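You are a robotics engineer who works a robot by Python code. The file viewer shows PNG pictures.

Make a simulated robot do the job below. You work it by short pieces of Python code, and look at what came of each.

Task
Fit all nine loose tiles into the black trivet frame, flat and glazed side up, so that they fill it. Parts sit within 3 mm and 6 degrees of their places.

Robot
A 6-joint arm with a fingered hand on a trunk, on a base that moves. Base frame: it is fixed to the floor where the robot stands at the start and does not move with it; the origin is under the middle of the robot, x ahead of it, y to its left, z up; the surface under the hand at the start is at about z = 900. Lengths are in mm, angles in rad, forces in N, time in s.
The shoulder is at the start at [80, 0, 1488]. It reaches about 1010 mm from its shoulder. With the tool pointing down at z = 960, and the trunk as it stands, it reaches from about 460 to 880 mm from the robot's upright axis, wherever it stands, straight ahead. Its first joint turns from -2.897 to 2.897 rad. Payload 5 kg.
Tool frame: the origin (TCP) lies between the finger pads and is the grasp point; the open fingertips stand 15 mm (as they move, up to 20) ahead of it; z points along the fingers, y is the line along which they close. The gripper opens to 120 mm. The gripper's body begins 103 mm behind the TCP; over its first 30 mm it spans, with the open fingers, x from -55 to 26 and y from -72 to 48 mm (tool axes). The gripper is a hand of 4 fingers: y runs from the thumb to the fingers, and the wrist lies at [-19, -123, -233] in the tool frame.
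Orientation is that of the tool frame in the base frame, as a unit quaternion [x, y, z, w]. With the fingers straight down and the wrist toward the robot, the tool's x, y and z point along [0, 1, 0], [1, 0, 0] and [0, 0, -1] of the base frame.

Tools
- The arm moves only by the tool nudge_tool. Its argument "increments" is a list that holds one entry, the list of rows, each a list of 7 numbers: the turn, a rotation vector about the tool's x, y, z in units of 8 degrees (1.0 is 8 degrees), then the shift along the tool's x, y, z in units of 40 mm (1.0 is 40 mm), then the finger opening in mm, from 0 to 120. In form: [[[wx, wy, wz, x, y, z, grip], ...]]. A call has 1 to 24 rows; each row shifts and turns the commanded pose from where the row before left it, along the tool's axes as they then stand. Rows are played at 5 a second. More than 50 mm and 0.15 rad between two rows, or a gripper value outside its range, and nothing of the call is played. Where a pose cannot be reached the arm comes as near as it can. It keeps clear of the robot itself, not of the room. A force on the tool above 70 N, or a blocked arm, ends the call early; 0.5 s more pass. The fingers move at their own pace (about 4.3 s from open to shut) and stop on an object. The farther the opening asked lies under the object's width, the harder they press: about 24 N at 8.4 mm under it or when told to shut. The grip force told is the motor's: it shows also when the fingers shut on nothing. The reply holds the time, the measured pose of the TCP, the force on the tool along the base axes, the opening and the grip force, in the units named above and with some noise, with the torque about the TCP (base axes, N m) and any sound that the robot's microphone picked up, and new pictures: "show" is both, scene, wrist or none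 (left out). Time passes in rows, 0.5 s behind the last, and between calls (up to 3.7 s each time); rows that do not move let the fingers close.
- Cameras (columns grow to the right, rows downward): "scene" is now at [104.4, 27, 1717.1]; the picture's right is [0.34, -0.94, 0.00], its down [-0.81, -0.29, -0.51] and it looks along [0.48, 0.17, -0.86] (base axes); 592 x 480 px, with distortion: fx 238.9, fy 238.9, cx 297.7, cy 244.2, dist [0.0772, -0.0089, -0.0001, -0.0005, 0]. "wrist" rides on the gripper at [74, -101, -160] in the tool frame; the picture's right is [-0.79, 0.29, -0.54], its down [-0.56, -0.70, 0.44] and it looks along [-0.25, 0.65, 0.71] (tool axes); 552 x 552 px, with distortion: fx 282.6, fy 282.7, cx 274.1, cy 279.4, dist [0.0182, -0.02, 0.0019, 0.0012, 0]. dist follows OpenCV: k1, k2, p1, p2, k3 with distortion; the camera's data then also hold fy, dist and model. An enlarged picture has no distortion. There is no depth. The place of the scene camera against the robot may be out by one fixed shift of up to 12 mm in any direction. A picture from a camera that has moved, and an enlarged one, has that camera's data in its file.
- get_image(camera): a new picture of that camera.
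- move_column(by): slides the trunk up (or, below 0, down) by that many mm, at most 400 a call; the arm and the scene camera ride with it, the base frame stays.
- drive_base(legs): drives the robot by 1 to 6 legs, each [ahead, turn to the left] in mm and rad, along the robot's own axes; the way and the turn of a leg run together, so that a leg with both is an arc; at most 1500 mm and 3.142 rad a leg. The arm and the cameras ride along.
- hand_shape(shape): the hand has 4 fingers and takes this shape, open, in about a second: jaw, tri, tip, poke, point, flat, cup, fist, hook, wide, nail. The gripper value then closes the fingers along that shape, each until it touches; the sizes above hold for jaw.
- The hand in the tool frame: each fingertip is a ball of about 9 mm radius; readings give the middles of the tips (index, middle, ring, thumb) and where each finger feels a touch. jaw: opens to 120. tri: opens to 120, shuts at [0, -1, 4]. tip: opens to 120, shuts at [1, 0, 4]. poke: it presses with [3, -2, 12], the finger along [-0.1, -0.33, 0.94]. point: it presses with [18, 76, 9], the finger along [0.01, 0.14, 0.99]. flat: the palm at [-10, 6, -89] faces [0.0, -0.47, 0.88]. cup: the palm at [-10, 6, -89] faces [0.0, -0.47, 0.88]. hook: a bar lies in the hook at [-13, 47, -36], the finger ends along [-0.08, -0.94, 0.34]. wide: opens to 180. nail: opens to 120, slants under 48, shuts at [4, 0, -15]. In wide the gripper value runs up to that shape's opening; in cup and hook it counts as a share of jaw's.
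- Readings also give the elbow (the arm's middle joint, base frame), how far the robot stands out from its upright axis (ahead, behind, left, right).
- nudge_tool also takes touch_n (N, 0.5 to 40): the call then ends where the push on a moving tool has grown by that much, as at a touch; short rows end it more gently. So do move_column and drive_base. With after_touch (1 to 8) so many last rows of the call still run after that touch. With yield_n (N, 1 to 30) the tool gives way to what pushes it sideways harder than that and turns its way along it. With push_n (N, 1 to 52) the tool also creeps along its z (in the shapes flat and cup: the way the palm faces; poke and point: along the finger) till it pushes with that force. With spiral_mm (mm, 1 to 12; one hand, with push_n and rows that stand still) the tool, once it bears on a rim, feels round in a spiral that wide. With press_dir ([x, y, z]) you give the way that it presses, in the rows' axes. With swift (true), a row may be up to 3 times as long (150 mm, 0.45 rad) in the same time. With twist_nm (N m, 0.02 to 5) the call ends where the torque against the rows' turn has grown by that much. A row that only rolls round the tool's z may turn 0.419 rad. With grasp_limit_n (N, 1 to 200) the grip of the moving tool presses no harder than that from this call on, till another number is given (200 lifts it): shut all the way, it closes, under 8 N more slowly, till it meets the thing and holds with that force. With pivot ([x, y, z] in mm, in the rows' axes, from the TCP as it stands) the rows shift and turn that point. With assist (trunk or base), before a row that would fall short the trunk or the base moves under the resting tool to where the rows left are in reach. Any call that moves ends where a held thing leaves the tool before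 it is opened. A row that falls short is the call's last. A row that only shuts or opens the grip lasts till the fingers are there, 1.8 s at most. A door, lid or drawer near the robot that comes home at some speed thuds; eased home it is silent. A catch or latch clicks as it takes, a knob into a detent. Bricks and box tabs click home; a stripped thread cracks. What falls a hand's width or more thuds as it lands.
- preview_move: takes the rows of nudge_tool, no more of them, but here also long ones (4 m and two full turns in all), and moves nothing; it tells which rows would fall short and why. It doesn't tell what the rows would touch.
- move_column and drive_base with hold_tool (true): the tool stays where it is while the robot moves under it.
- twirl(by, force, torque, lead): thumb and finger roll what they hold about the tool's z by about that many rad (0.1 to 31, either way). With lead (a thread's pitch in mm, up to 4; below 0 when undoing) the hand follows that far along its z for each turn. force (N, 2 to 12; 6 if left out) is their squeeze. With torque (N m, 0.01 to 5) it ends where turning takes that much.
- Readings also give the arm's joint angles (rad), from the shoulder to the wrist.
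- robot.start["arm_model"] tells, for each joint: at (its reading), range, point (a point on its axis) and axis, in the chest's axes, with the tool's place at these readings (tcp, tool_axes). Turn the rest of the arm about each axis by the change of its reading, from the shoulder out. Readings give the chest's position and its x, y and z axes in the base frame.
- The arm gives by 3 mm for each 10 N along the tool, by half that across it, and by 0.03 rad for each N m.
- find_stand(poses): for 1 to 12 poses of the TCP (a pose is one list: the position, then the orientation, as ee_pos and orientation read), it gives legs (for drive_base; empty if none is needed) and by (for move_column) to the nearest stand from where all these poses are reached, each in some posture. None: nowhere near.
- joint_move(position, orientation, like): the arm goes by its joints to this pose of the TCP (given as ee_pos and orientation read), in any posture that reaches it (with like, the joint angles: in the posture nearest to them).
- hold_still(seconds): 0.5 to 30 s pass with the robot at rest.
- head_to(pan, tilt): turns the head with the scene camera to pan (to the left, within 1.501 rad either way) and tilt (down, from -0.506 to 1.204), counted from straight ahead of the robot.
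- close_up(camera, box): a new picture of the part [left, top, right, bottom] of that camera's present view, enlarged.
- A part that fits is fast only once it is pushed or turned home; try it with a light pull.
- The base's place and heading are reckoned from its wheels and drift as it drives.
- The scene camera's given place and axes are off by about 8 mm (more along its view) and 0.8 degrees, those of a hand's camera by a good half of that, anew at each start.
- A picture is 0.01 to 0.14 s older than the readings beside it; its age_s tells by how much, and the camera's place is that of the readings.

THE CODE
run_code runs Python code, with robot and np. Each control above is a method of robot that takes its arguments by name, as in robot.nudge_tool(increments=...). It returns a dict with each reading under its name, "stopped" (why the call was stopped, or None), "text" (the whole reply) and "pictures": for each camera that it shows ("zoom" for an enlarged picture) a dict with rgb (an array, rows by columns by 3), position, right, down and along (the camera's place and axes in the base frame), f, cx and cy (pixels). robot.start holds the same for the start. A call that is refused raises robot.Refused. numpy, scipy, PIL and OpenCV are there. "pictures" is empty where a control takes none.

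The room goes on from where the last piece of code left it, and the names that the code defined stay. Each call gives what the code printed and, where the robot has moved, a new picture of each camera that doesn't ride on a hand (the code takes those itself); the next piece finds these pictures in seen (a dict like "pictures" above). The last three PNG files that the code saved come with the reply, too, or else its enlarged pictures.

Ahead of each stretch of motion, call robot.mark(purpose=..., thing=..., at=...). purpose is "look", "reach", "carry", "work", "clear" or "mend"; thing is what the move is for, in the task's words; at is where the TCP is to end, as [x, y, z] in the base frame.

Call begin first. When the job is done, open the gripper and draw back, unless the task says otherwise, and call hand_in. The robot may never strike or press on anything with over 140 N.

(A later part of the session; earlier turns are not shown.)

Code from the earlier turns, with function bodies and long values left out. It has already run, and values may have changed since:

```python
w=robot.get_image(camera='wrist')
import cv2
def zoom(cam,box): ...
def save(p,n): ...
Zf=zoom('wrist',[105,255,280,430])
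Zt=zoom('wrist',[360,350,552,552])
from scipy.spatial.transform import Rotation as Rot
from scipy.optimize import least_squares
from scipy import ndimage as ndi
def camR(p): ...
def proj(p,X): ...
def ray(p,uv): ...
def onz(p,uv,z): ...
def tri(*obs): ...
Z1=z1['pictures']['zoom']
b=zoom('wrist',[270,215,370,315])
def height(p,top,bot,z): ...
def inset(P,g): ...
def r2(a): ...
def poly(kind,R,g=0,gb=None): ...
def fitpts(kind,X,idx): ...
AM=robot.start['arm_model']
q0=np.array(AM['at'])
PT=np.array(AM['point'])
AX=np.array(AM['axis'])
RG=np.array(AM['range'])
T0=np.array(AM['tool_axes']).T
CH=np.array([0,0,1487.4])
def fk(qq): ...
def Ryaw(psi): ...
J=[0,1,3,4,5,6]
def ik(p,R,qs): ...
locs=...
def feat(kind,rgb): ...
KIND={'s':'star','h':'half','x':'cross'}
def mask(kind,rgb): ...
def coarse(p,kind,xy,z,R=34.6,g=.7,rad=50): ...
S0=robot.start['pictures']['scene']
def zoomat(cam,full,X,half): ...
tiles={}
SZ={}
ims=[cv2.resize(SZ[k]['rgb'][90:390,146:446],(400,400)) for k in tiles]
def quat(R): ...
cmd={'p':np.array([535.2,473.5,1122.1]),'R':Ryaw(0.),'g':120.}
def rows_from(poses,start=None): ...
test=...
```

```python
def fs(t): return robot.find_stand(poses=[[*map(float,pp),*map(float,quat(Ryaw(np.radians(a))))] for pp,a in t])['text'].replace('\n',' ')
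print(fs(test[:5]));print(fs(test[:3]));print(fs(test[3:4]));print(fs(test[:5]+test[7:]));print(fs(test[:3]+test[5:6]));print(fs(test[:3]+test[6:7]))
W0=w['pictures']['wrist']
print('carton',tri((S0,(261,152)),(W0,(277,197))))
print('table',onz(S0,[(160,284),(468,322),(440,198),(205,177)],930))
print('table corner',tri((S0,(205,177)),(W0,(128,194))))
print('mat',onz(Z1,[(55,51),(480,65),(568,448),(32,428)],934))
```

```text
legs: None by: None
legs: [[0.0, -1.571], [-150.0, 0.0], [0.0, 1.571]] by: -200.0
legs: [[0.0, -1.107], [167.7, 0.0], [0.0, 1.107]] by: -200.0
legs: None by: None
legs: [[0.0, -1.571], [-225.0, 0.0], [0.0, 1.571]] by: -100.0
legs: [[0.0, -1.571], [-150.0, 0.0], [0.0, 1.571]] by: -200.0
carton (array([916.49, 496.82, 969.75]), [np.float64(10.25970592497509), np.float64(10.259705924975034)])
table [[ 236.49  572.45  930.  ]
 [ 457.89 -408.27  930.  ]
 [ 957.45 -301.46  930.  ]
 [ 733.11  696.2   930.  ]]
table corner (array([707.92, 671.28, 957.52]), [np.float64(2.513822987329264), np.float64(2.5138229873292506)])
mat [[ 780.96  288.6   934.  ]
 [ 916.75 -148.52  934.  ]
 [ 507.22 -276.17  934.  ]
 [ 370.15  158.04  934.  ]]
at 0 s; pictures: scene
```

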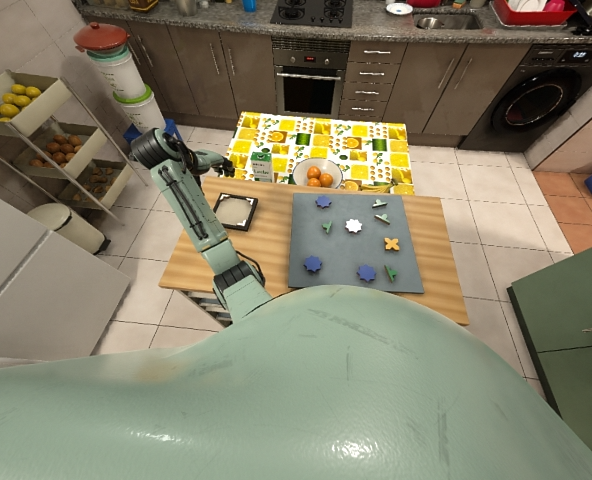

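```python
G={'R':34.6,'g':.7,'gb':.7,'tg':1.6,'zm':945.,'zf':945.,'fx':600.6,'fy':487.,'fa':np.radians(8.9),'Rf':34.8}
for c_ in 'sw':
    for i in range(6): G[f'{c_}c{i}']=0.
for k,v in tiles.items(): G[k+'_x'],G[k+'_y'],G[k+'_a']=v
def campose(o,G):
    c_=o['cam'][0];R=o['R0'];d=np.array([G[f'{c_}c{i}'] for i in range(6)])
    key=f"{c_}{o['stop']}_"
    if key+'0' in G: d=d+np.array([G[key+str(i)] for i in range(6)])
    return o['p0']+R.T@d[:3], Rot.from_rotvec(d[3:]*1e-3).as_matrix()@R
def corrected(p,cam,stop=None,GG=None):
    pos,R=campose({'cam':cam,'R0':camR(p),'p0':p['position'],'stop':stop},GG or G)
    pp=dict(p);pp['position']=pos;pp['right'],pp['down'],pp['along']=R;return pp
from functools import lru_cache
@lru_cache(maxsize=4096)
def polyc(kind,R,g,gb): return poly(kind,R,g,gb)
def kind_of(n): return 'corner' if n[0]=='c' else KIND[n[0]]
def verts(n,G):
    kind=kind_of(n);P=polyc(kind,G['R'],G['g'],G['gb'])
    if kind=='corner':
        P=(P-2*G['Rf'])@r2(int(n[1])*np.pi/2+G['fa']).T+[G['fx'],G['fy']];return np.c_[P,np.full(len(P),G['zf'])]
    if n+'_z' in G:
        Rm=Rot.from_rotvec([G[n+'_u'],G[n+'_v'],0]).as_matrix()
        return np.c_[P@r2(G[n+'_a']).T,np.zeros(len(P))]@Rm.T+[G[n+'_x'],G[n+'_y'],G[n+'_z']]
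    P=P@r2(G[n+'_a']).T+[G[n+'_x'],G[n+'_y']]
    return np.c_[P,np.full(len(P),G['zf'] if 'P' in n else G['zm'])]
def isglaze(kind,c):
    r,g_,b=c[...,0],c[...,1],c[...,2]
    if kind=='star': return ((b-r>12)&(b-g_>8))|(c.min(-1)>190)
    if kind=='half': return ((g_>1.25*r)&(g_>1.2*b)&(g_>25))|((g_>r+4)&(c.min(-1)>135))|((g_-r>25)&(g_-b>25))
    if kind=='cross': return (g_>1.7*b)&(g_>.58*r)&(r>70)
    return (b>120)&(r>170)
def measure(p,cam,stop,n,rng=1.5,GG=None,draw=None):
    GG=GG or G;pc=corrected(p,cam,stop,GG);V=verts(n,GG);kind=kind_of(n)
    I=cv2.GaussianBlur(p['rgb'].astype(np.float32),(0,0),.8);H,W=I.shape[:2]
    sc=p['f']/((V.mean(0)-pc['position'])@pc['along']) # px per mm
    up=np.cross(V[1]-V[0],V[len(V)//2]-V[0]);up*=np.sign(up[2])/np.linalg.norm(up)
    out=[]
    for i in range(len(V)):
        A,B=V[i],V[(i+1)%len(V)];L=np.linalg.norm(B-A);E=(B-A)/L;N=np.cross(E,up)
        vd=pc['position']-(A+B)/2;fa=(vd@N)/(vd@up)
        if -.02<fa<.12: continue
        face=fa>0;dz=-up*GG['tg']*face
        m=max(2,int((L-3)/2.5))
        for t in 1.5+(np.arange(m)+.5)/m*(L-3):
            X=A+E*t+dz;u=proj(pc,X);e_=proj(pc,X+E*.1)-u;el=np.linalg.norm(e_)*10;e_/=np.linalg.norm(e_)
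            nn=np.array([e_[1],-e_[0]]);nn*=np.sign(nn@(proj(pc,X+N*.1)-u))
            pad=max(3,.6*sc);ss=np.arange(-rng*sc-pad,rng*sc+pad,.5);tt=np.linspace(-1,1,7)*el*(L-3)/m/2
            UV=(u+ss[:,None,None]*nn+tt[None,:,None]*e_).astype(np.float32)
            if UV.min()<1 or UV[...,0].max()>W-2 or UV[...,1].max()>H-2: continue
            pr=cv2.remap(I,UV[...,0],UV[...,1],cv2.INTER_LINEAR).mean(1)
            d=ndi.gaussian_filter1d(pr,1.5,axis=0,order=1)*2
            if face: s={'star':d[:,0]-d[:,2],'half':d[:,0]-d[:,1],'cross':d[:,2]-d[:,1]+.3*d[:,0],'corner':d[:,0]-1.1*d[:,1]}[kind]
            else: s=np.linalg.norm(d,axis=1)
            k_=int(pad*2);ok=np.zeros(len(s),bool);gl=isglaze(kind,pr)
            if face:
                ter=(pr[:,0]>1.15*pr[:,1])&(pr[:,0]>1.3*pr[:,2]);ok[k_:-k_]=ter[2*k_:]
            else: ok[k_:-k_]=gl[:-2*k_]&((~gl[2*k_:])|(kind=='corner'))
            ok[1:-1]&=(s[1:-1]>=s[2:])&(s[1:-1]>=s[:-2])
            if not ok.any(): continue
            j=np.argmax(np.where(ok,s,-1e9))
            if s[j]<(1.5 if face else 3): continue
            o_=.5*(s[j-1]-s[j+1])/(s[j-1]-2*s[j]+s[j+1]-1e-9);uu=u+(ss[j]+.5*o_)*nn
            out.append([i,face,(uu[0]-p['cx'])/p['f'],(uu[1]-p['cy'])/p['f']])
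            if draw is not None: cv2.circle(draw,tuple(np.round(uu*8).astype(int)),12,(255,0,0) if face else (255,0,255),-1,cv2.LINE_AA,3)
    if draw is not None: cv2.polylines(draw,[np.round(proj(pc,V)*8).astype(np.int32)],True,(0,255,255),1,cv2.LINE_AA,3)
    out=np.array(out).reshape(-1,4)
    return {'cam':cam,'stop':stop,'R0':camR(p),'p0':np.array(p['position']),'n':n,'e':out[:,0].astype(int),'face':out[:,1],'xy':np.c_[out[:,2:],np.ones(len(out))],'pic':p}
def resid(o,G):
    pos,R=campose(o,G);V=verts(o['n'],G);dz=np.outer(o['face'],[0,0,-G['tg']])
    A=(V[o['e']]+dz-pos)@R.T;B=(V[(o['e']+1)%len(V)]+dz-pos)@R.T
    l=np.cross(A,B);l/=np.linalg.norm(l[:,:2],axis=1)[:,None]
    return (l*o['xy']).sum(1)*A[:,2]   # mm at the object
def prior(k):
    import re
    m=re.fullmatch(r'([sw])c(\d)',k)
    if m: return (0,(8 if int(m[2])<3 else 12)*(1 if m[1]=='s' else .55))
    m=re.fullmatch(r'[sw]T\w+_(\d)',k)
    if m: return (0,.4 if int(m[1])<3 else 1.5)
    return {'tg':(1.6,.5),'gb':(.7,.5),'g':(.7,.5)}.get(k)
def solve(obs,keys,GG=None,pri={},cov=False):
    GG=GG if GG is not None else G;obs=[o for o in obs if len(o['e'])]
    PR=[(i,pri.get(k,prior(k))) for i,k in enumerate(keys)];PR=[(i,p) for i,p in PR if p]
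    def rob(r): return np.sign(r)*np.sqrt(2*np.log1p(r*r/2))
    def dep(o,k):
        if k in('R','g','gb','tg','zm','zf'): return True
        if k in('fx','fy','fa','Rf'): return o['n'][0]=='c'
        return k.startswith(o['n']+'_') or k[:2]==o['cam'][0]+'c' or k.startswith(f"{o['cam'][0]}{o['stop']}_")
    def ro(o,H): return rob(resid(o,H)/(.25 if o['cam']=='scene' else .15))
    def f(v):
        H=dict(GG);H.update(zip(keys,v))
        return np.concatenate([ro(o,H) for o in obs]+[[(v[i]-p[0])/p[1] for i,p in PR]])
    off=np.cumsum([0]+[len(o['e']) for o in obs]);D=[[j for j,o in enumerate(obs) if dep(o,k)] for k in keys]
    def jac(v):
        H=dict(GG);H.update(zip(keys,v));r0=[ro(o,H) for o in obs];Jm=np.zeros((off[-1]+len(PR),len(keys)))
        for i,k in enumerate(keys):
            H[k]=v[i]+1e-6
            for j in D[i]: Jm[off[j]:off[j+1],i]=(ro(obs[j],H)-r0[j])*1e6
            H[k]=v[i]
        for m,(i,p) in enumerate(PR): Jm[off[-1]+m,i]=1/p[1]
        return Jm
    r=least_squares(f,[GG[k] for k in keys],jac,x_scale='jac',max_nfev=60)
    GG.update(zip(keys,r.x))
    return dict(zip(keys,np.sqrt(np.diag(np.linalg.pinv(r.jac.T@r.jac)))))
def sheet(obs,name,cols=4,sz=380,GG=None,rng=1.):
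    ims=[]
    for o in obs:
        im=o['pic']['rgb'].copy();measure(o['pic'],o['cam'],o['stop'],o['n'],rng,GG,im)
        H,W=im.shape[:2];im=cv2.resize(im[:,(W-H)//2:(W+H)//2],(sz,sz),interpolation=cv2.INTER_AREA);cv2.putText(im,f"{o['n']} {o['stop']}",(4,16),0,.5,(255,255,0));ims.append(im)
    cols=min(cols,len(ims))
    while len(ims)%cols: ims.append(ims[0]*0)
    save(np.vstack([np.hstack(ims[i:i+cols]) for i in range(0,len(ims),cols)]),name)
def lock(p,cam,stop,n,rngs=(4,2,1),H=None):
    """fit one object alone in one picture, return its edge points"""
    H=dict(G) if H is None else H
    keys=['fx','fy','fa'] if n[0]=='c' else [n+'_x',n+'_y',n+'_a']
    pri={'fa':(H['fa'],.003)} if n[0]=='c' else {}
    for rng in rngs:
        o=measure(p,cam,stop,n,rng,H)
        if len(o['e'])<6: break
        solve([o],keys,H,pri)
    o['fit']=np.array([H[k] for k in keys]);return o
OBS=[]
for k in tiles:
    o=lock(SZ[k],'scene','T0',k);OBS.append(o);G[k+'_x'],G[k+'_y'],G[k+'_a']=o['fit'];print(k,o['fit'][:2],np.degrees(o['fit'][2]),len(o['e']),resid(o,G).std())
for i in range(3):
    o=lock(zoomat('scene',S0,verts(f'c{i}',G).mean(0),14),'scene','T0',f'c{i}');OBS.append(o);print(i,o['fit'],len(o['e']))
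Xc=onz(Zf,[(236,65),(495,189),(430,479),(89,368)],945).mean(0);print(Xc)
for i in range(4):
    H=dict(G);H['zf']=928;H['fx'],H['fy']=onz(Zf,[(236,65),(495,189),(430,479),(89,368)],928).mean(0)[:2]
    o=lock(zoomat('wrist',W0,verts(f'c{i}',H).mean(0),40),'wrist','T0',f'c{i}',H=H);OBS.append(o);print(i,o['fit'],len(o['e']))
sheet(OBS[:12],'a.png')
```

```text
s1 [769.31 151.93] 12.54485721988721 56 0.2902770640459269
s2 [688.32   4.59] 30.038782955733026 60 0.24309768670955817
s3 [478.74 103.95] 27.239166491844728 56 0.17050830369011047
s4 [508.1  -83.29] 16.67479018094626 56 0.1896587088584842
x [ 655.36 -146.92] 59.83491890970166 62 0.22557060855901453
h1 [651.71  88.63] 89.5600610781573 30 0.24287074120264393
h2 [825.68 -74.18] 34.40811620705907 54 0.22037090158136655
h3 [755.11 -95.17] 343.02530733356934 51 0.2732735286528657
h4 [ 530.84 -153.53] 300.77716832347255 54 0.16390270939508808
0 [600.38 486.53   0.16] 36
1 [600.63 487.17   0.16] 36
2 [601.07 487.21   0.16] 35
[594.69 480.09 945.  ]
0 [602.33 476.62   0.15] 29
1 [602.73 476.33   0.15] 36
2 [602.83 476.55   0.16] 25
3 [602.32 476.25   0.15] 25
at 0 s; pictures: a.png
```

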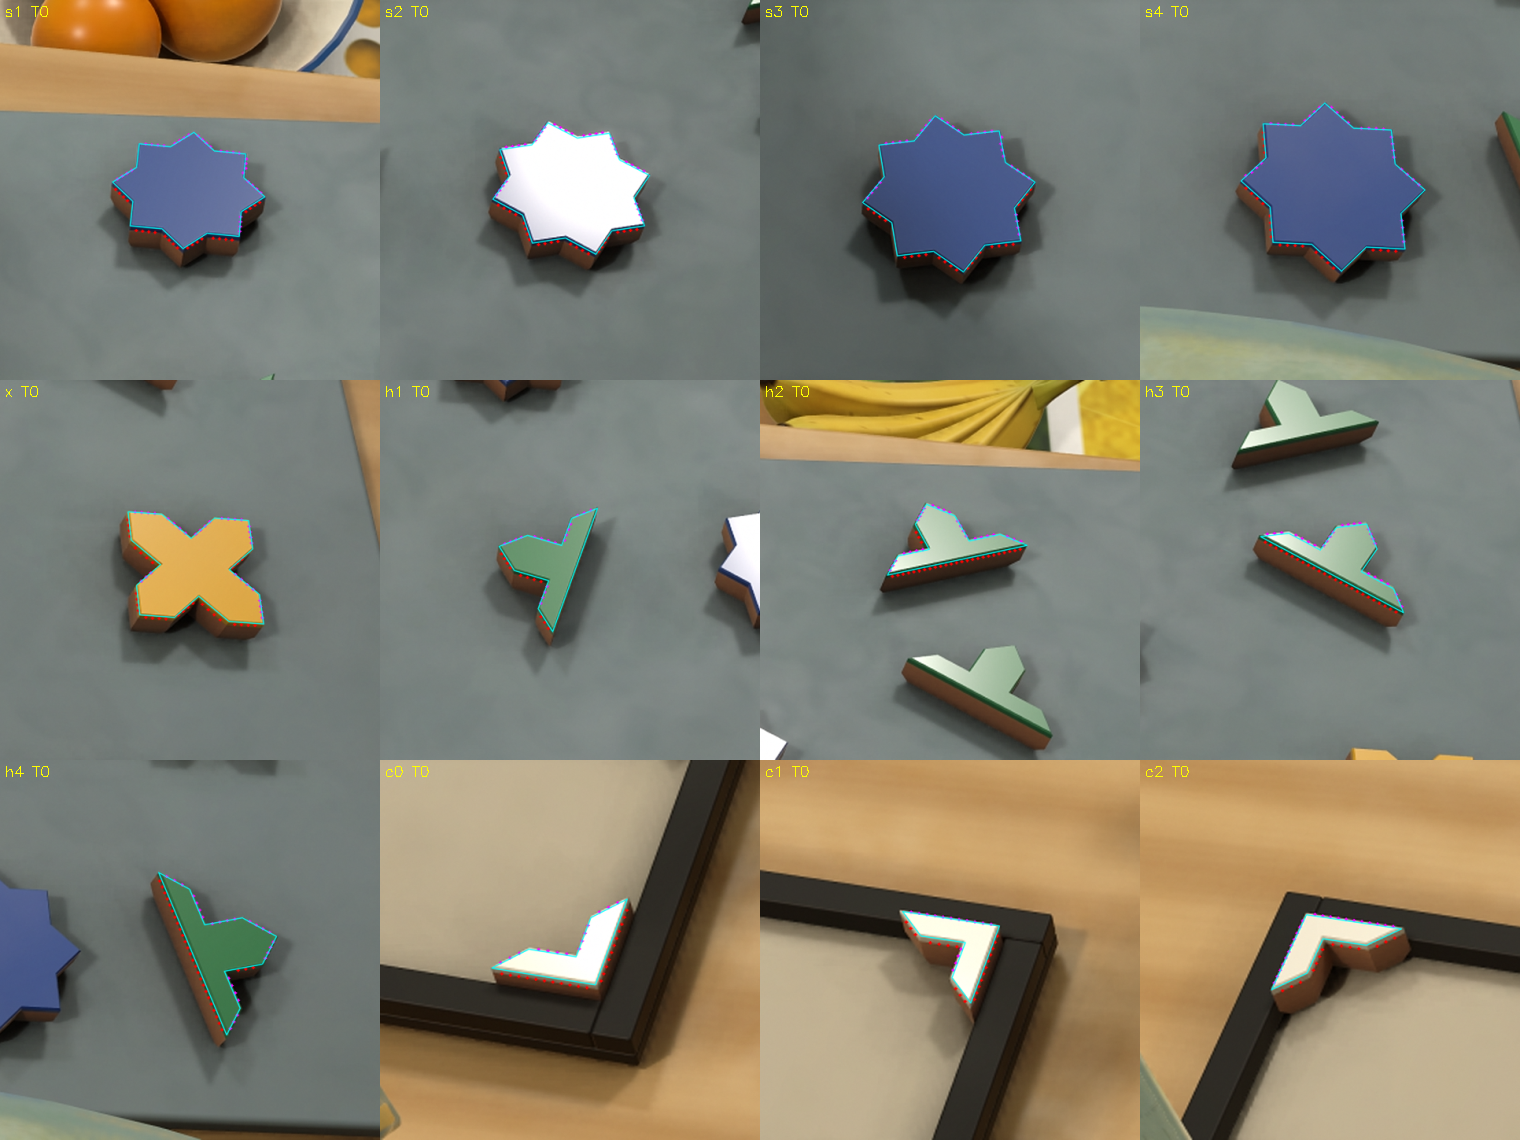

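```python
for k,uv in {'h1':(140,203),'s2':(218,199),'x':(347,327)}.items():
    H=dict(G);H['zm']=928;X=onz(Zt,[uv],928)[0];H[k+'_x'],H[k+'_y']=X[:2]
    o=lock(zoomat('wrist',W0,X,40),'wrist','T0',k,H=H);OBS.append(o);print(k,o['fit'],len(o['e']),resid(o,H).std())
def allkeys():
    ks=['R','g','gb','tg','zm','zf','fx','fy','fa','Rf']+[f'{c}c{i}' for c in 'sw' for i in range(6)]
    for n in sorted({o['n'] for o in OBS if o['n'][0]!='c'}): ks+=[n+'_x',n+'_y',n+'_a']
    for c,s in sorted({(o['cam'][0],o['stop']) for o in OBS}):
        for i in range(6): ks.append(f'{c}{s}_{i}');G.setdefault(ks[-1],0.)
    return ks
def ba(show=True):
    sd=solve(OBS,allkeys())
    if show:
        print(' '.join(f'{k}={G[k]:.3f}±{sd[k]:.2f}' for k in allkeys()[:22]))
        print('rms',{c:round(float(np.sqrt(np.mean(np.concatenate([resid(o,G) for o in OBS if o['cam']==c and len(o['e'])])**2))),3) for c in('scene','wrist')})
    return sd
import time;t=time.time();sd=ba();print(time.time()-t)
sheet(OBS[12:],'a.png')
```

```text
h1 [657.68  67.74   1.56] 30 0.040427876862360074
s2 [692.73 -17.42   0.52] 31 0.23127035319449143
x [ 660.94 -172.85    1.04] 29 0.38086457717509353
R=33.973±0.42 g=0.581±0.05 gb=0.391±0.04 tg=2.361±0.09 zm=940.718±6.68 zf=937.985±6.71 fx=594.388±4.86 fy=477.914±4.14 fa=0.155±0.01 Rf=33.961±0.42 sc0=-4.490±5.62 sc1=-1.892±4.57 sc2=11.681±6.95 sc3=11.476±1.85 sc4=-7.115±3.23 sc5=0.143±4.92 wc0=2.625±4.19 wc1=1.123±3.98 wc2=-2.554±4.05 wc3=4.519±3.23 wc4=6.682±2.79 wc5=0.170±4.05
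rms {'scene': 0.153, 'wrist': 0.049}
0.8284101486206055
at 0 s; pictures: a.png
```

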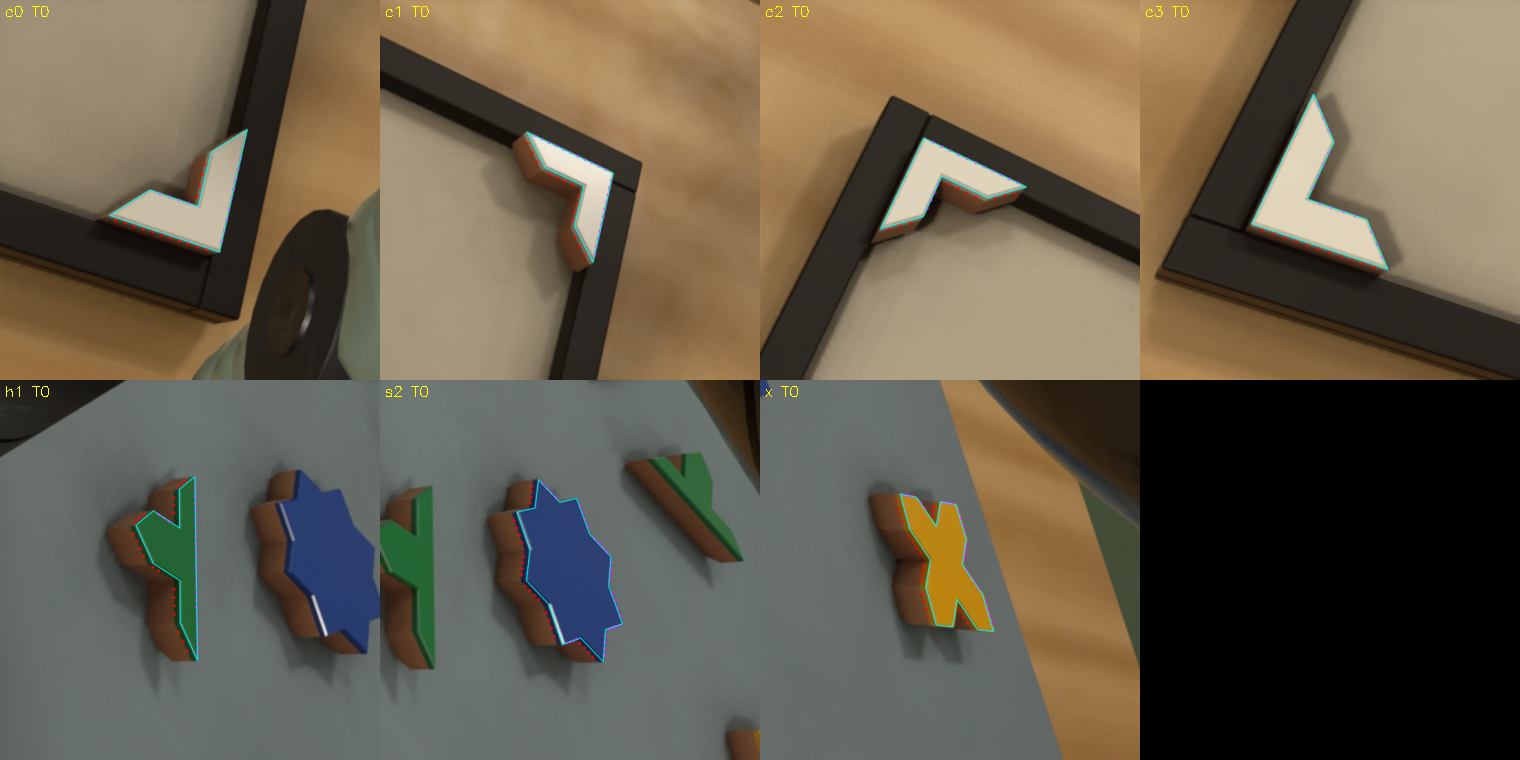

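```python
robot.mark(purpose='reach',thing='first green half-cross tile',at=[float(G['h1_x']),float(G['h1_y'])+21,950.])
r=robot.hand_shape(shape='tip');print(r['text'])
r=robot.move_column(by=-115);print(r['text'])
W1=robot.get_image(camera='wrist')['pictures']['wrist'];save(W1,'w.png')
print({k:(round(G[k+'_x'],1),round(G[k+'_y'],1),round(np.degrees(G[k+'_a']),1)) for k in tiles})
```

```text
t: 0.9
ee_pos: [535.2, 473.7, 1122.3]
orientation: [0.707, 0.707, 0.001, 0.0]
wrist_force: [0.9, -0.1, 0.1]
torque: [-0.02, 0.01, 0.0]
grip_width: 116.1
gripper_force: 0.1
shape: tip
fingertips: [[-0.2, 63.6, 5.5], [-11.6, -3.9, -50.4], [-32.8, -8.8, -62.3], [0.0, -70.6, 2.4]]
joint angles: [-0.941, 0.623, 0.0, 1.599, -0.52, -1.775, 0.716]
elbow: [239.8, 216.9, 1180.1]
trunk travel left (down, up): [-767.0, 73.0]
robot x, y, heading: [3.0, -2.7, 0.001]
stands out: [611.0, 296.0, 565.0, 338.0]
chest position: [0.2, -0.6, 1487.4]
chest axes: [[1.0, 0.0, 0.0], [0.0, 1.0, -0.0002], [0.0, 0.0002, 1.0]]
head pan, tilt: [0.346, 1.035]
t: 2.9
ee_pos: [535.4, 473.0, 1008.0]
orientation: [0.707, 0.707, 0.001, 0.0]
wrist_force: [-0.5, 1.0, 0.1]
torque: [0.03, -0.03, 0.0]
grip_width: 116.1
gripper_force: 0.0
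shape: tip
fingertips: [[-0.2, 63.6, 5.5], [-12.1, -3.7, -55.7], [-33.5, -8.9, -65.3], [0.0, -70.6, 2.4]]
joint angles: [-0.939, 0.625, 0.0, 1.599, -0.518, -1.773, 0.714]
elbow: [239.3, 219.1, 1065.6]
trunk travel left (down, up): [-652.0, 188.0]
robot x, y, heading: [3.0, -2.7, 0.001]
stands out: [611.0, 296.0, 565.0, 338.0]
chest position: [-0.1, -0.1, 1373.1]
chest axes: [[1.0, 0.0, 0.0002], [0.0, 1.0, 0.0], [-0.0002, 0.0, 1.0]]
head pan, tilt: [0.346, 1.035]
{'s1': (np.float64(758.5), np.float64(147.0), np.float64(12.6)), 's2': (np.float64(680.2), np.float64(2.1), np.float64(30.0)), 's3': (np.float64(473.8), np.float64(101.0), np.float64(27.1)), 's4': (np.float64(503.0), np.float64(-84.5), np.float64(16.6)), 'x': (np.float64(648.1), np.float64(-147.9), np.float64(59.8)), 'h1': (np.float64(643.8), np.float64(85.1), np.float64(89.7)), 'h2': (np.float64(815.3), np.float64(-75.8), np.float64(34.4)), 'h3': (np.float64(746.5), np.float64(-96.8), np.float64(343.3)), 'h4': (np.float64(525.6), np.float64(-154.7), np.float64(300.9))}
at 3 s; pictures: scene, w.png
```

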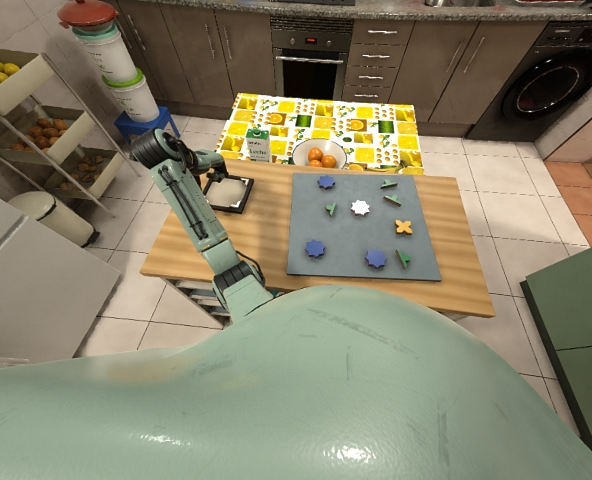

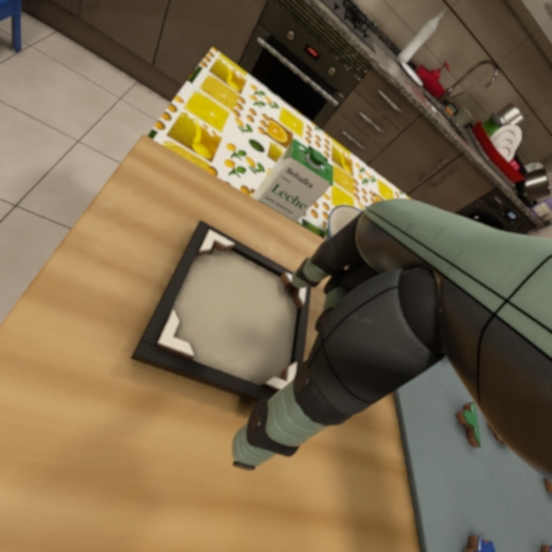

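```python
def full(cam): return robot.get_image(camera=cam)['pictures'][cam]
def snap(cam,stop,n,F,GG=None,margin=1.25):
    GG=GG or G;pc=corrected(F,cam,stop,GG);V=verts(n,GG)
    if ((V-pc['position'])@pc['along']).min()<50: return None
    uv=proj(pc,V);Hh,Ww=F['rgb'].shape[:2];c=(uv.max(0)+uv.min(0))/2
    if not(5<c[0]<Ww-5 and 5<c[1]<Hh-5): return None
    half=max((uv.max(0)-uv.min(0)).max()/2*margin+6,40 if cam=='wrist' else 22);hw=half*Ww/Hh
    c=np.clip(c,[hw,half],[Ww-hw,Hh-half])
    return zoom(cam,[int(round(c[0]-hw)),int(round(c[1]-half)),int(round(c[0]+hw)),int(round(c[1]+half))])
def observe(cam,stop,names,rngs=(4,2,1),add=True,minn=12):
    F=full(cam);new=[]
    for n in names:
        p=snap(cam,stop,n,F)
        if p is None: continue
        H=dict(G);o=lock(p,cam,stop,n,rngs,H)
        ks=['fx','fy','fa'] if n[0]=='c' else [n+'_x',n+'_y',n+'_a']
        if len(o['e'])>=minn:
            rr=resid(o,H);mad=np.median(np.abs(rr))
            print(' ',cam,n,'n',len(o['e']),'mad %.2f'%mad,'d',(o['fit']-[G[k] for k in ks])*[1,1,57.3])
            if mad<.3: new.append(o)
    if add: OBS.extend(new)
    return new
n1=observe('wrist','T1',['c0','c1','c2','c3','h1'])
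n2=observe('scene','T1',['c0','c1']+list(tiles))
sd=ba();sheet(n1,'a.png')
```

```text
wrist c0 n 27 mad 0.08 d [-1.48  2.64  0.01]
  wrist c1 n 23 mad 0.06 d [-3.49  2.46  0.03]
  wrist c2 n 25 mad 0.04 d [-3.32  0.48  0.01]
  wrist c3 n 25 mad 0.06 d [-1.24  0.86  0.01]
  wrist h1 n 53 mad 0.02 d [-2.84  7.5   0.07]
  scene c0 n 34 mad 0.06 d [-1.44 -1.32 -0.03]
  scene c1 n 36 mad 0.05 d [-1.88 -1.54 -0.02]
  scene s1 n 52 mad 0.05 d [-2.59 -0.4  -0.06]
  scene s2 n 59 mad 0.07 d [-2.16  0.26 -0.04]
  scene s3 n 63 mad 0.05 d [-1.41 -0.23  0.03]
  scene s4 n 54 mad 0.06 d [-1.36  0.56 -0.03]
  scene x n 60 mad 0.11 d [-1.92  0.95  0.  ]
code10:36: RuntimeWarning: invalid value encountered in scalar divide
  up=np.cross(V[1]-V[0],V[len(V)//2]-V[0]);up*=np.sign(up[2])/np.linalg.norm(up)
  scene h2 n 53 mad 0.07 d [-2.8   0.63 -0.02]
  scene h3 n 51 mad 0.03 d [-2.51  0.84 -0.07]
  scene h4 n 54 mad 0.08 d [-1.56  1.07 -0.02]
R=34.889±0.13 g=0.633±0.03 gb=0.488±0.03 tg=2.684±0.05 zm=928.376±4.13 zf=925.566±4.13 fx=600.996±3.98 fy=479.514±4.09 fa=0.155±0.01 Rf=34.889±0.13 sc0=2.525±4.52 sc1=2.715±4.18 sc2=-0.458±4.33 sc3=11.009±1.29 sc4=-7.856±2.99 sc5=0.784±4.78 wc0=-0.488±3.92 wc1=-1.015±3.88 wc2=-0.165±3.91 wc3=4.580±3.07 wc4=7.422±2.59 wc5=0.176±3.95
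rms {'scene': 0.161, 'wrist': 0.08}
at 3 s; pictures: a.png
```

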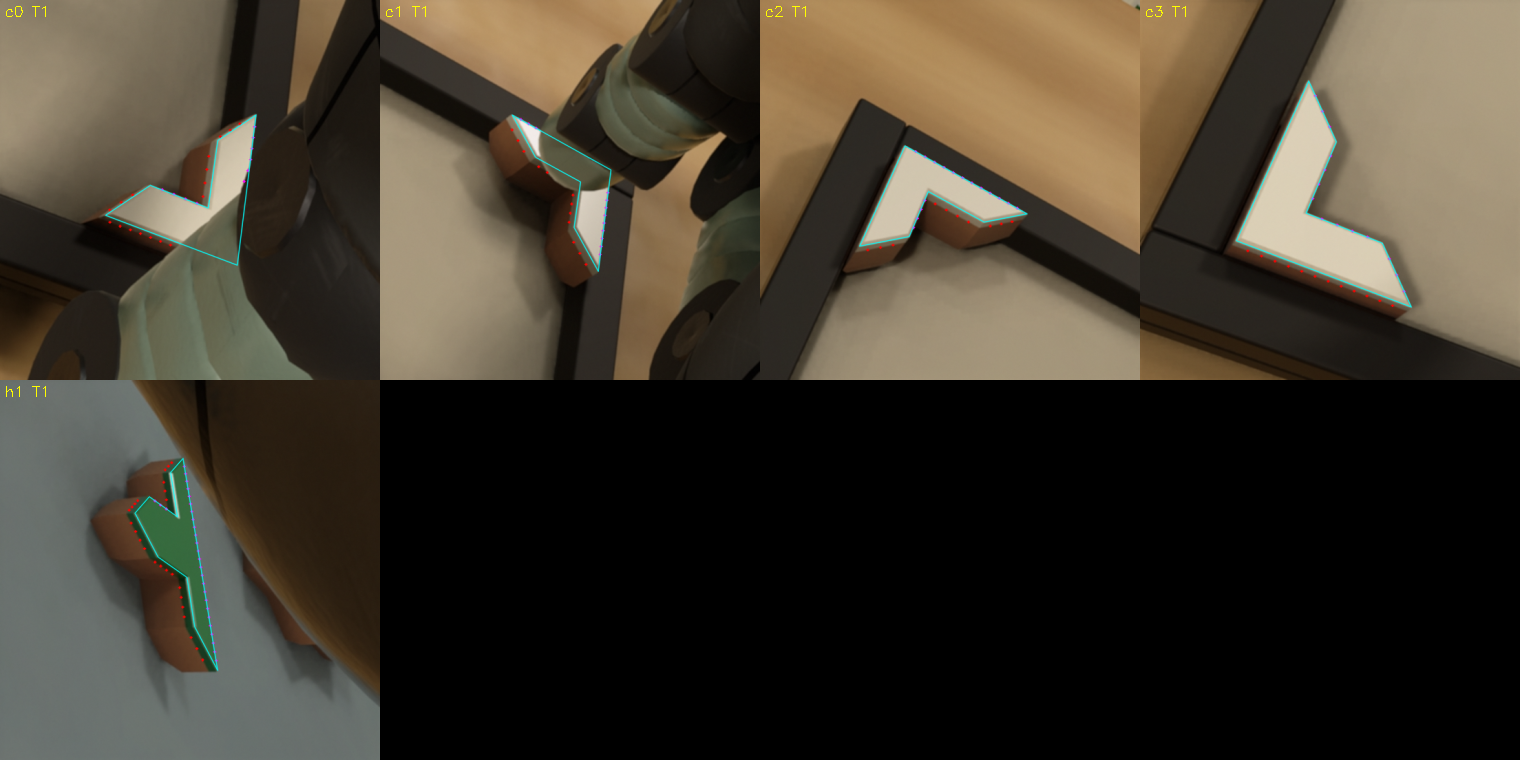

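```python
import inspect
G['ch']=.7
def normal(V):
    u=np.cross(V-V.mean(0),np.roll(V,-1,0)-V.mean(0)).sum(0);return u/np.linalg.norm(u)
def measure(p,cam,stop,n,rng=1.5,GG=None,draw=None):
    GG=GG or G;pc=corrected(p,cam,stop,GG);V=verts(n,GG);kind=kind_of(n)
    if '_I' not in p: p['_I']=cv2.GaussianBlur(p['rgb'].astype(np.float32),(0,0),.8).astype(np.float16)
    I=p['_I'].astype(np.float32);H,W=I.shape[:2]
    sc=p['f']/((V.mean(0)-pc['position'])@pc['along']);up=normal(V);out=[]
    for i in range(len(V)):
        A,B=V[i],V[(i+1)%len(V)];L=np.linalg.norm(B-A);E=(B-A)/L;N=np.cross(E,up)
        vd=pc['position']-(A+B)/2;fa=(vd@N)/(vd@up)
        if -.02<fa<.12: continue
        face=fa>0;code=1 if face else (-1 if fa<-1 else 0)
        dz=-up*GG['tg']*face+(up-N)*GG['ch']*(code==-1)
        m=max(2,int((L-3)/2.5))
        for t in 1.5+(np.arange(m)+.5)/m*(L-3):
            X=A+E*t+dz;u=proj(pc,X);e_=proj(pc,X+E*.1)-u;el=np.linalg.norm(e_)*10;e_/=np.linalg.norm(e_)
            nn=np.array([e_[1],-e_[0]]);nn*=np.sign(nn@(proj(pc,X+N*.1)-u))
            pad=max(3,.6*sc);ss=np.arange(-rng*sc-pad,rng*sc+pad,.5);tt=np.linspace(-1,1,7)*el*(L-3)/m/2
            UV=(u+ss[:,None,None]*nn+tt[None,:,None]*e_).astype(np.float32)
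            if UV.min()<1 or UV[...,0].max()>W-2 or UV[...,1].max()>H-2: continue
            pr=cv2.remap(I,UV[...,0],UV[...,1],cv2.INTER_LINEAR).mean(1)
            d=ndi.gaussian_filter1d(pr,1.5,axis=0,order=1)*2
            if face: s={'star':d[:,0]-d[:,2],'half':d[:,0]-d[:,1],'cross':d[:,2]-d[:,1]+.3*d[:,0],'corner':d[:,0]-1.1*d[:,1]}[kind]
            else: s=np.linalg.norm(d,axis=1)
            k_=int(pad*2);ok=np.zeros(len(s),bool);gl=isglaze(kind,pr)
            if face:
                ter=(pr[:,0]>1.15*pr[:,1])&(pr[:,0]>1.3*pr[:,2]);ok[k_:-k_]=ter[2*k_:]
                if kind!='corner' and cam=='wrist': ok[k_:-k_]&=gl[:-2*k_]
            else: ok[k_:-k_]=gl[:-2*k_]&((~gl[2*k_:])|(kind=='corner'))
            ok[1:-1]&=(s[1:-1]>=s[2:])&(s[1:-1]>=s[:-2])
            if not ok.any(): continue
            j=np.argmax(np.where(ok,s,-1e9))
            if s[j]<(1.2 if face else 2.5): continue
            o_=.5*(s[j-1]-s[j+1])/(s[j-1]-2*s[j]+s[j+1]-1e-9);uu=u+(ss[j]+.5*o_)*nn
            out.append([i,code,(uu[0]-p['cx'])/p['f'],(uu[1]-p['cy'])/p['f']])
            if draw is not None: cv2.circle(draw,tuple(np.round(uu*8).astype(int)),14,(255,0,0) if face else (255,0,255),-1,cv2.LINE_AA,3)
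    if draw is not None: cv2.polylines(draw,[np.round(proj(pc,V)*8).astype(np.int32)],True,(0,255,255),1,cv2.LINE_AA,3)
    out=np.array(out).reshape(-1,4)
    return {'cam':cam,'stop':stop,'R0':camR(p),'p0':np.array(p['position']),'n':n,'e':out[:,0].astype(int),'face':out[:,1],'xy':np.c_[out[:,2:],np.ones(len(out))],'pic':p}
def resid(o,G):
    pos,R=campose(o,G);V=verts(o['n'],G);up=normal(V)
    A=V[o['e']];B=V[(o['e']+1)%len(V)];E=(B-A)/np.linalg.norm(B-A,axis=1)[:,None]
    dz=np.outer(o['face']==1,-up*G['tg'])+(o['face']==-1)[:,None]*(up-np.cross(E,up))*G['ch']
    A=(A+dz-pos)@R.T;B=(B+dz-pos)@R.T
    l=np.cross(A,B);l/=np.linalg.norm(l[:,:2],axis=1)[:,None]
    return (l*o['xy']).sum(1)*A[:,2]
def remeasure():
    for i,o in enumerate(OBS): OBS[i]=measure(o['pic'],o['cam'],o['stop'],o['n'],1.)
remeasure();sd=ba()
def ss_(u): u=np.clip(u,0,1);return u*u*(3-2*u)
def trap(u,a=.3):
    u=np.clip(u,0,1);v=1/(1-a)
    return np.where(u<a,v*u*u/(2*a),np.where(u>1-a,1-v*(1-u)**2/(2*a),v*(u-a/2)))
def yaw_of(R): return np.arctan2(R[1,1],R[0,1])
LOG=[]
def play(poses,**kw):
    global last
    r=robot.nudge_tool(increments=[rows_from(poses)],**kw);last=r;LOG.append(r)
    cmd['p'],cmd['R'],cmd['g']=poses[-1]
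    print('t',r['t'],'stop',r['stopped'],'pos',r['ee_pos'],'err',np.array(r['ee_pos'])-cmd['p'],'rot err mrad',1e3*Rot.from_matrix(Rot.from_quat(r['orientation']).as_matrix()@cmd['R'].T).as_rotvec(),'\n  F',r['wrist_force'],'grip',r['grip_width'],r['gripper_force'],'tips',r['fingertips'][0],r['fingertips'][3],'chest z',r['chest position'][2])
    ex=[l for l in r['text'].split('\n') if l.split(':')[0] not in robot.start]
    if ex: print('  ',ex)
    return r
def arc(p1,psi1,g1,zt=None,lead=0,tail=0,step=42.,turn=.11):
    p0=cmd['p'];psi0=yaw_of(cmd['R']);p1=np.array(p1,float)
    n=int(np.ceil(max(np.linalg.norm((p1-p0)[:2])/step,abs(psi1-psi0)/turn,2)/.75));n=min(n,24-lead-tail);N=n+lead+tail
    out=[]
    for i in range(1,N+1):
        s=float(trap((i-lead)/n,.25));p=p0+(p1-p0)*s
        if zt is None: p[2]=p0[2]+(p1[2]-p0[2])*ss_(i/N)
        else: p[2]=p0[2]+(zt-p0[2])*ss_(i/(lead+3))+(p1[2]-zt)*ss_((i-(N-tail-5))/(tail+5))
        out.append((p,Ryaw(psi0+(psi1-psi0)*s),g1))
    return out
def check(poses):
    t=robot.preview_move(increments=[rows_from(poses)])['text'].split('\n')[0];print(len(poses),'rows:',t);return t.startswith('every')
cmd['p']=cmd['p']-[0,0,114.3]
a=G['h2_a'];gp=np.array([G['h2_x'],G['h2_y']])+21.3*np.array([np.cos(a),np.sin(a)])
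P=arc([*gp,972],a-np.pi/2,32)
if check(P):
    robot.mark(purpose='reach',thing='green half-cross tile',at=[*map(float,gp),938.])
    play(P)
    save(full('wrist'),'w.png')
```

```text
R=34.880±0.13 g=0.579±0.03 gb=0.446±0.02 tg=2.461±0.04 zm=928.186±4.13 zf=925.515±4.13 fx=600.863±3.98 fy=479.549±4.09 fa=0.155±0.01 Rf=34.886±0.13 sc0=2.816±4.51 sc1=2.334±4.17 sc2=-0.457±4.33 sc3=11.537±1.28 sc4=-7.399±2.98 sc5=0.503±4.78 wc0=-0.582±3.92 wc1=-0.941±3.88 wc2=-0.212±3.91 wc3=4.603±3.07 wc4=7.247±2.59 wc5=0.074±3.95
rms {'scene': 0.156, 'wrist': 0.071}
21 rows: every row is in reach
t 7.4 stop None pos [845.3, -76.6, 971.5] err [-0.39  0.52 -0.5 ] rot err mrad [-2.5   1.32  2.85] 
  F [0.0, 0.6, -0.6] grip 32.0 0.1 tips [1.2, 23.3, 4.6] [0.9, -26.2, 4.2] chest z 1373.0
   ["joints allow a turn about the tool's z of: [0.349, -1.745]"]
at 7 s; pictures: scene, w.png
```

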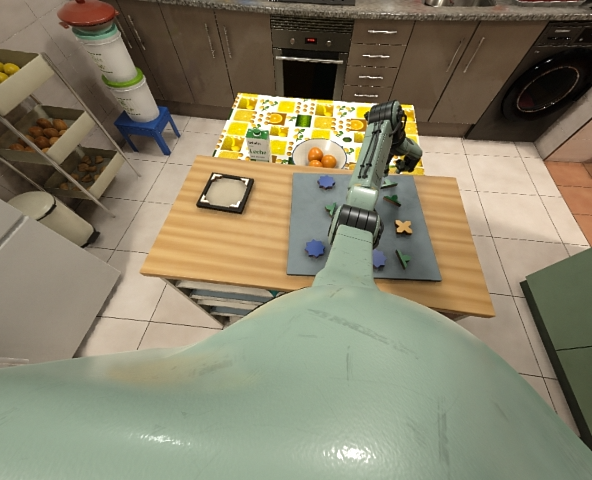

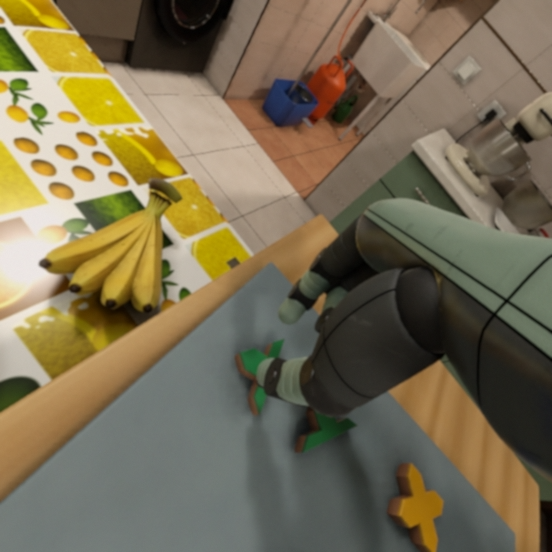

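```python
n1=observe('wrist','T2',['h2','h3','x'])
n2=observe('scene','T2',['c0','c1','c2','c3','s1','s3','x','h4'])
sd=ba()
def toolpose(r=None):
    r=r or last;return np.array(r['ee_pos']),Rot.from_quat(r['orientation']).as_matrix()
def drawtips(p,stop,r=None,im=None):
    r=r or last;pc=corrected(p,'wrist',stop);im=p['rgb'].copy() if im is None else im;tp,TR=toolpose(r)
    for i in (0,3):
        X=tp+TR@np.array(r['fingertips'][i]);d=X-pc['position'];d/=np.linalg.norm(d);e1=np.cross(d,[0,0,1]);e1/=np.linalg.norm(e1);e2=np.cross(d,e1)
        an=np.linspace(0,2*np.pi,60)[:,None];cv2.polylines(im,[np.round(proj(pc,X+9*(np.cos(an)*e1+np.sin(an)*e2))*8).astype(np.int32)],True,(255,255,0),1,cv2.LINE_AA,3)
    return im
ZT2=zoom('wrist',[215,285,345,415]);rT2=last;save(cv2.resize(drawtips(ZT2,'T2'),None,fx=1.8,fy=1.8),'b.png')
sheet(n1,'a.png',sz=480)
print({k:np.array([G[k+str(i)] for i in range(6)]) for k in ('wT0_','wT1_','wT2_','sT0_','sT1_','sT2_')})
print(G['h2_x'],G['h2_y'],G['h2_a'])
```

```text
wrist h2 n 27 mad 0.05 d [-6.93 -0.73 -0.16]
  wrist x n 62 mad 0.05 d [-6.86 -0.41  0.09]
  scene c0 n 38 mad 0.02 d [ 0.11  0.31 -0.01]
  scene c1 n 38 mad 0.04 d [ 0.16  0.14 -0.02]
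  scene c2 n 38 mad 0.03 d [-0.04  0.14 -0.  ]
  scene c3 n 38 mad 0.01 d [-0.22  0.37 -0.05]
  scene s1 n 48 mad 0.09 d [-0.15  0.02 -0.07]
  scene s3 n 60 mad 0.11 d [0.07 0.11 0.04]
  scene x n 55 mad 0.17 d [ 0.5   0.01 -0.29]
  scene h4 n 53 mad 0.02 d [-0.19  0.01 -0.06]
R=34.837±0.10 g=0.645±0.03 gb=0.440±0.02 tg=2.511±0.03 zm=929.276±4.00 zf=926.535±4.01 fx=598.077±2.77 fy=481.851±2.50 fa=0.151±0.00 Rf=34.809±0.10 sc0=-2.876±0.99 sc1=5.063±2.18 sc2=0.239±3.46 sc3=10.290±0.99 sc4=-8.807±2.37 sc5=-3.129±3.77 wc0=-3.051±3.04 wc1=-1.284±2.60 wc2=-2.723±3.47 wc3=6.624±2.47 wc4=5.964±2.11 wc5=-2.798±3.14
rms {'scene': 0.176, 'wrist': 0.117}
{'wT0_': array([-0.34,  0.04,  0.51,  0.58,  0.47,  0.1 ]), 'wT1_': array([ 0.28,  0.03, -0.47,  0.35, -0.43, -0.84]), 'wT2_': array([ 0.03, -0.08, -0.07, -0.6 ,  0.27,  0.59]), 'sT0_': array([ 0.14,  0.04,  0.11,  0.11,  0.09, -0.1 ]), 'sT1_': array([-0.23, -0.18, -0.15,  0.31, -0.23,  0.02]), 'sT2_': array([ 0.09,  0.16,  0.04, -0.26,  0.  ,  0.03])}
822.0999567332 -86.131653520277 0.5958914855125363
at 7 s; pictures: b.png, a.png
```

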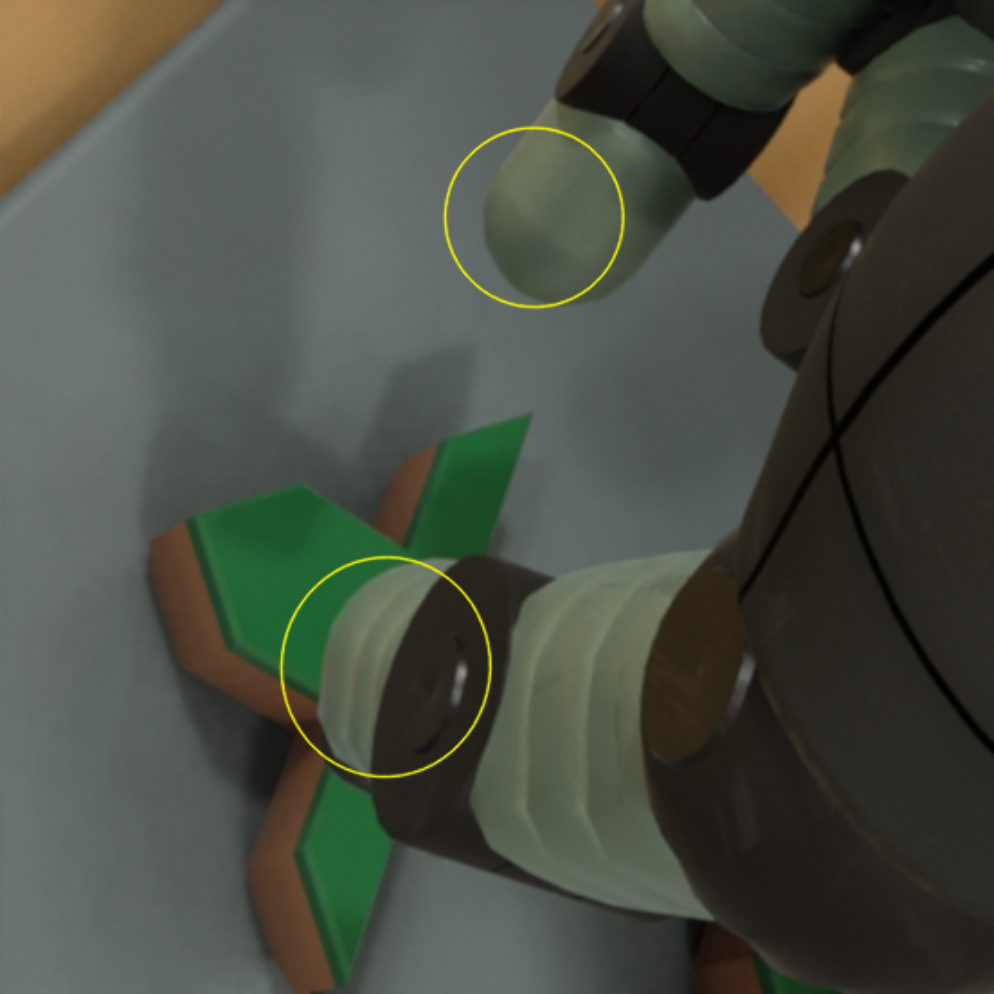

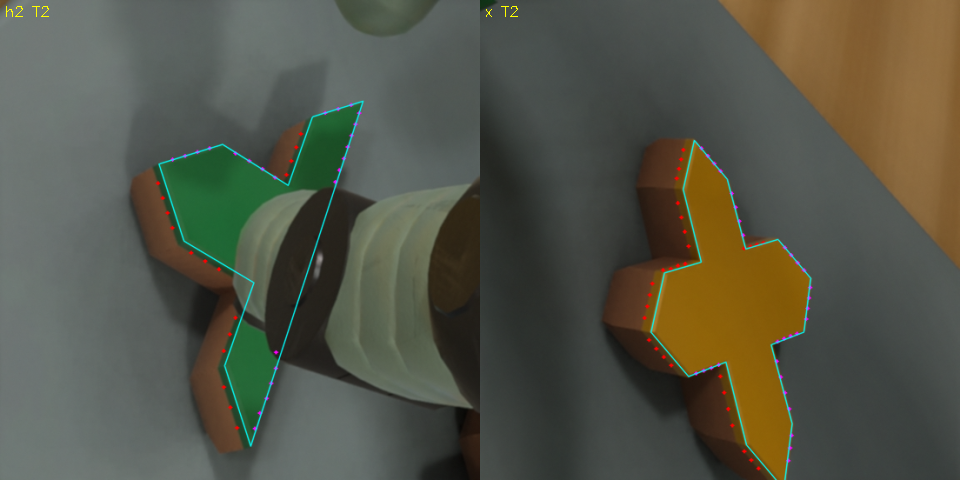

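```python
CT=[]
for rr,pp in ((robot.start,W0),(r,W1),(rT2,ZT2)):
    tp,TR=toolpose(rr);CT.append((TR.T@(pp['position']-tp),camR(pp)@TR));print(CT[-1][0],CT[-1][1].round(4).tolist())
CP=np.mean([c[0] for c in CT],0);CR=Rot.from_matrix([c[1] for c in CT]).mean().as_matrix()
def tool_from_pic(p):
    TR=camR(p).T@CR;return p['position']-TR@CP,TR
_resid=resid
def resid(o,G):
    if o['n']!='ctip': return _resid(o,G)
    pos,R=campose(o,G);Y=(o['X']-pos)@R.T;d=o['xy']/np.linalg.norm(o['xy'],axis=1)[:,None]
    return (np.linalg.norm(np.cross(d,Y),axis=1)-o['rad'])*.3
def tipobs(p,tip,pts,rad=9.):
    tp,TR=tool_from_pic(p);pts=np.array(pts,float)
    return {'cam':'wrist','stop':'none','R0':camR(p),'p0':p['position'],'n':'ctip','e':np.zeros(len(pts),int),'X':tp+TR@np.array(tip),'rad':rad,'xy':np.c_[(pts-[p['cx'],p['cy']])/p['f'],np.ones(len(pts))],'pic':p}
ft=robot.start['fingertips']
TIPS=[tipobs(ZT2,rT2['fingertips'][0],(np.array([(484,215),(494,255),(522,288),(565,303),(605,297)])+.5)/1.8-.5),
      tipobs(ZT2,rT2['fingertips'][3],(np.array([(321,680),(330,625),(365,583),(430,558)])+.5)/1.8-.5),
      tipobs(b,ft[0],np.array([(643,300),(657,336),(692,354)])-[552,0]),
      tipobs(b,ft[1],np.array([(748,380),(762,414),(800,432),(835,421)])-[552,0]),
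      tipobs(b,ft[2],np.array([(866,436),(880,470),(912,487)])-[552,0])]
def ba(show=True):
    sd=solve(OBS+TIPS,allkeys())
    if show:
        print(' '.join(f'{k}={G[k]:.3f}±{sd[k]:.2f}' for k in allkeys()[:22]))
        print('mad',{c:round(float(np.median(np.abs(np.concatenate([resid(o,G) for o in OBS if o['cam']==c and len(o['e'])])))),3) for c in('scene','wrist')})
    return sd
remeasure();sd=ba()
for o in TIPS: print(resid(o,G)/.3)
print({k:np.array([G[k+str(i)] for i in range(6)]) for k in ('wT0_','wT1_','wT2_')})
print(G['h2_x'],G['h2_y'],G['h2_a'],sd['h2_x'],sd['h2_y'])
save(np.hstack([drawtips(ZT2,'none'),drawtips(b,'none',robot.start)]),'b.png')
pc=corrected(ZT2,'wrist','T2')
print(height(pc,np.array((190,519))/1.8,np.array((149,541))/1.8,G['zm']-G['tg']))
zz=zoom('scene',[385,135,430,185]);save(zz,'a.png')
```

```text
[  74.03 -101.07 -160.54] [[-0.7884, 0.2893, -0.5429], [-0.5609, -0.7005, 0.4413], [-0.2526, 0.6524, 0.7146]]
[  75.13 -100.77 -160.04] [[-0.7881, 0.2899, -0.5429], [-0.5615, -0.7, 0.4413], [-0.2521, 0.6527, 0.7144]]
[  72.74 -100.71 -159.02] [[-0.7896, 0.2889, -0.5414], [-0.5601, -0.6996, 0.4436], [-0.2506, 0.6535, 0.7142]]
R=34.906±0.05 g=0.648±0.03 gb=0.449±0.02 tg=2.525±0.03 zm=927.293±1.11 zf=924.546±1.11 fx=596.921±0.90 fy=484.664±0.68 fa=0.155±0.00 Rf=34.881±0.03 sc0=-3.253±0.86 sc1=5.755±0.73 sc2=0.399±1.18 sc3=10.270±0.99 sc4=-7.128±1.29 sc5=-0.015±1.61 wc0=-6.215±0.29 wc1=-0.753±0.34 wc2=-3.464±1.40 wc3=4.603±1.30 wc4=7.651±1.18 wc5=-0.254±1.41
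mad {'scene': 0.077, 'wrist': 0.055}
[-0.17 -0.36 -0.42 -0.49 -0.41]
[ 0.43  0.18 -0.27 -0.2 ]
[0.17 0.33 0.21]
[-0.49  0.18  0.72  0.68]
[ 0.41 -0.13 -0.78]
{'wT0_': array([-0.26, -0.01,  0.44,  0.62,  0.29,  0.17]), 'wT1_': array([ 0.28,  0.05, -0.39,  0.44, -0.51, -0.76]), 'wT2_': array([-0.01, -0.03, -0.06, -0.64,  0.38,  0.58])}
823.5136627412234 -83.71901077721729 0.5996384810306588 0.5075928136367781 1.0674765974563243
(np.float64(9.776407607741795), array([0.27, 0.47]))
at 7 s; pictures: b.png, a.png
```

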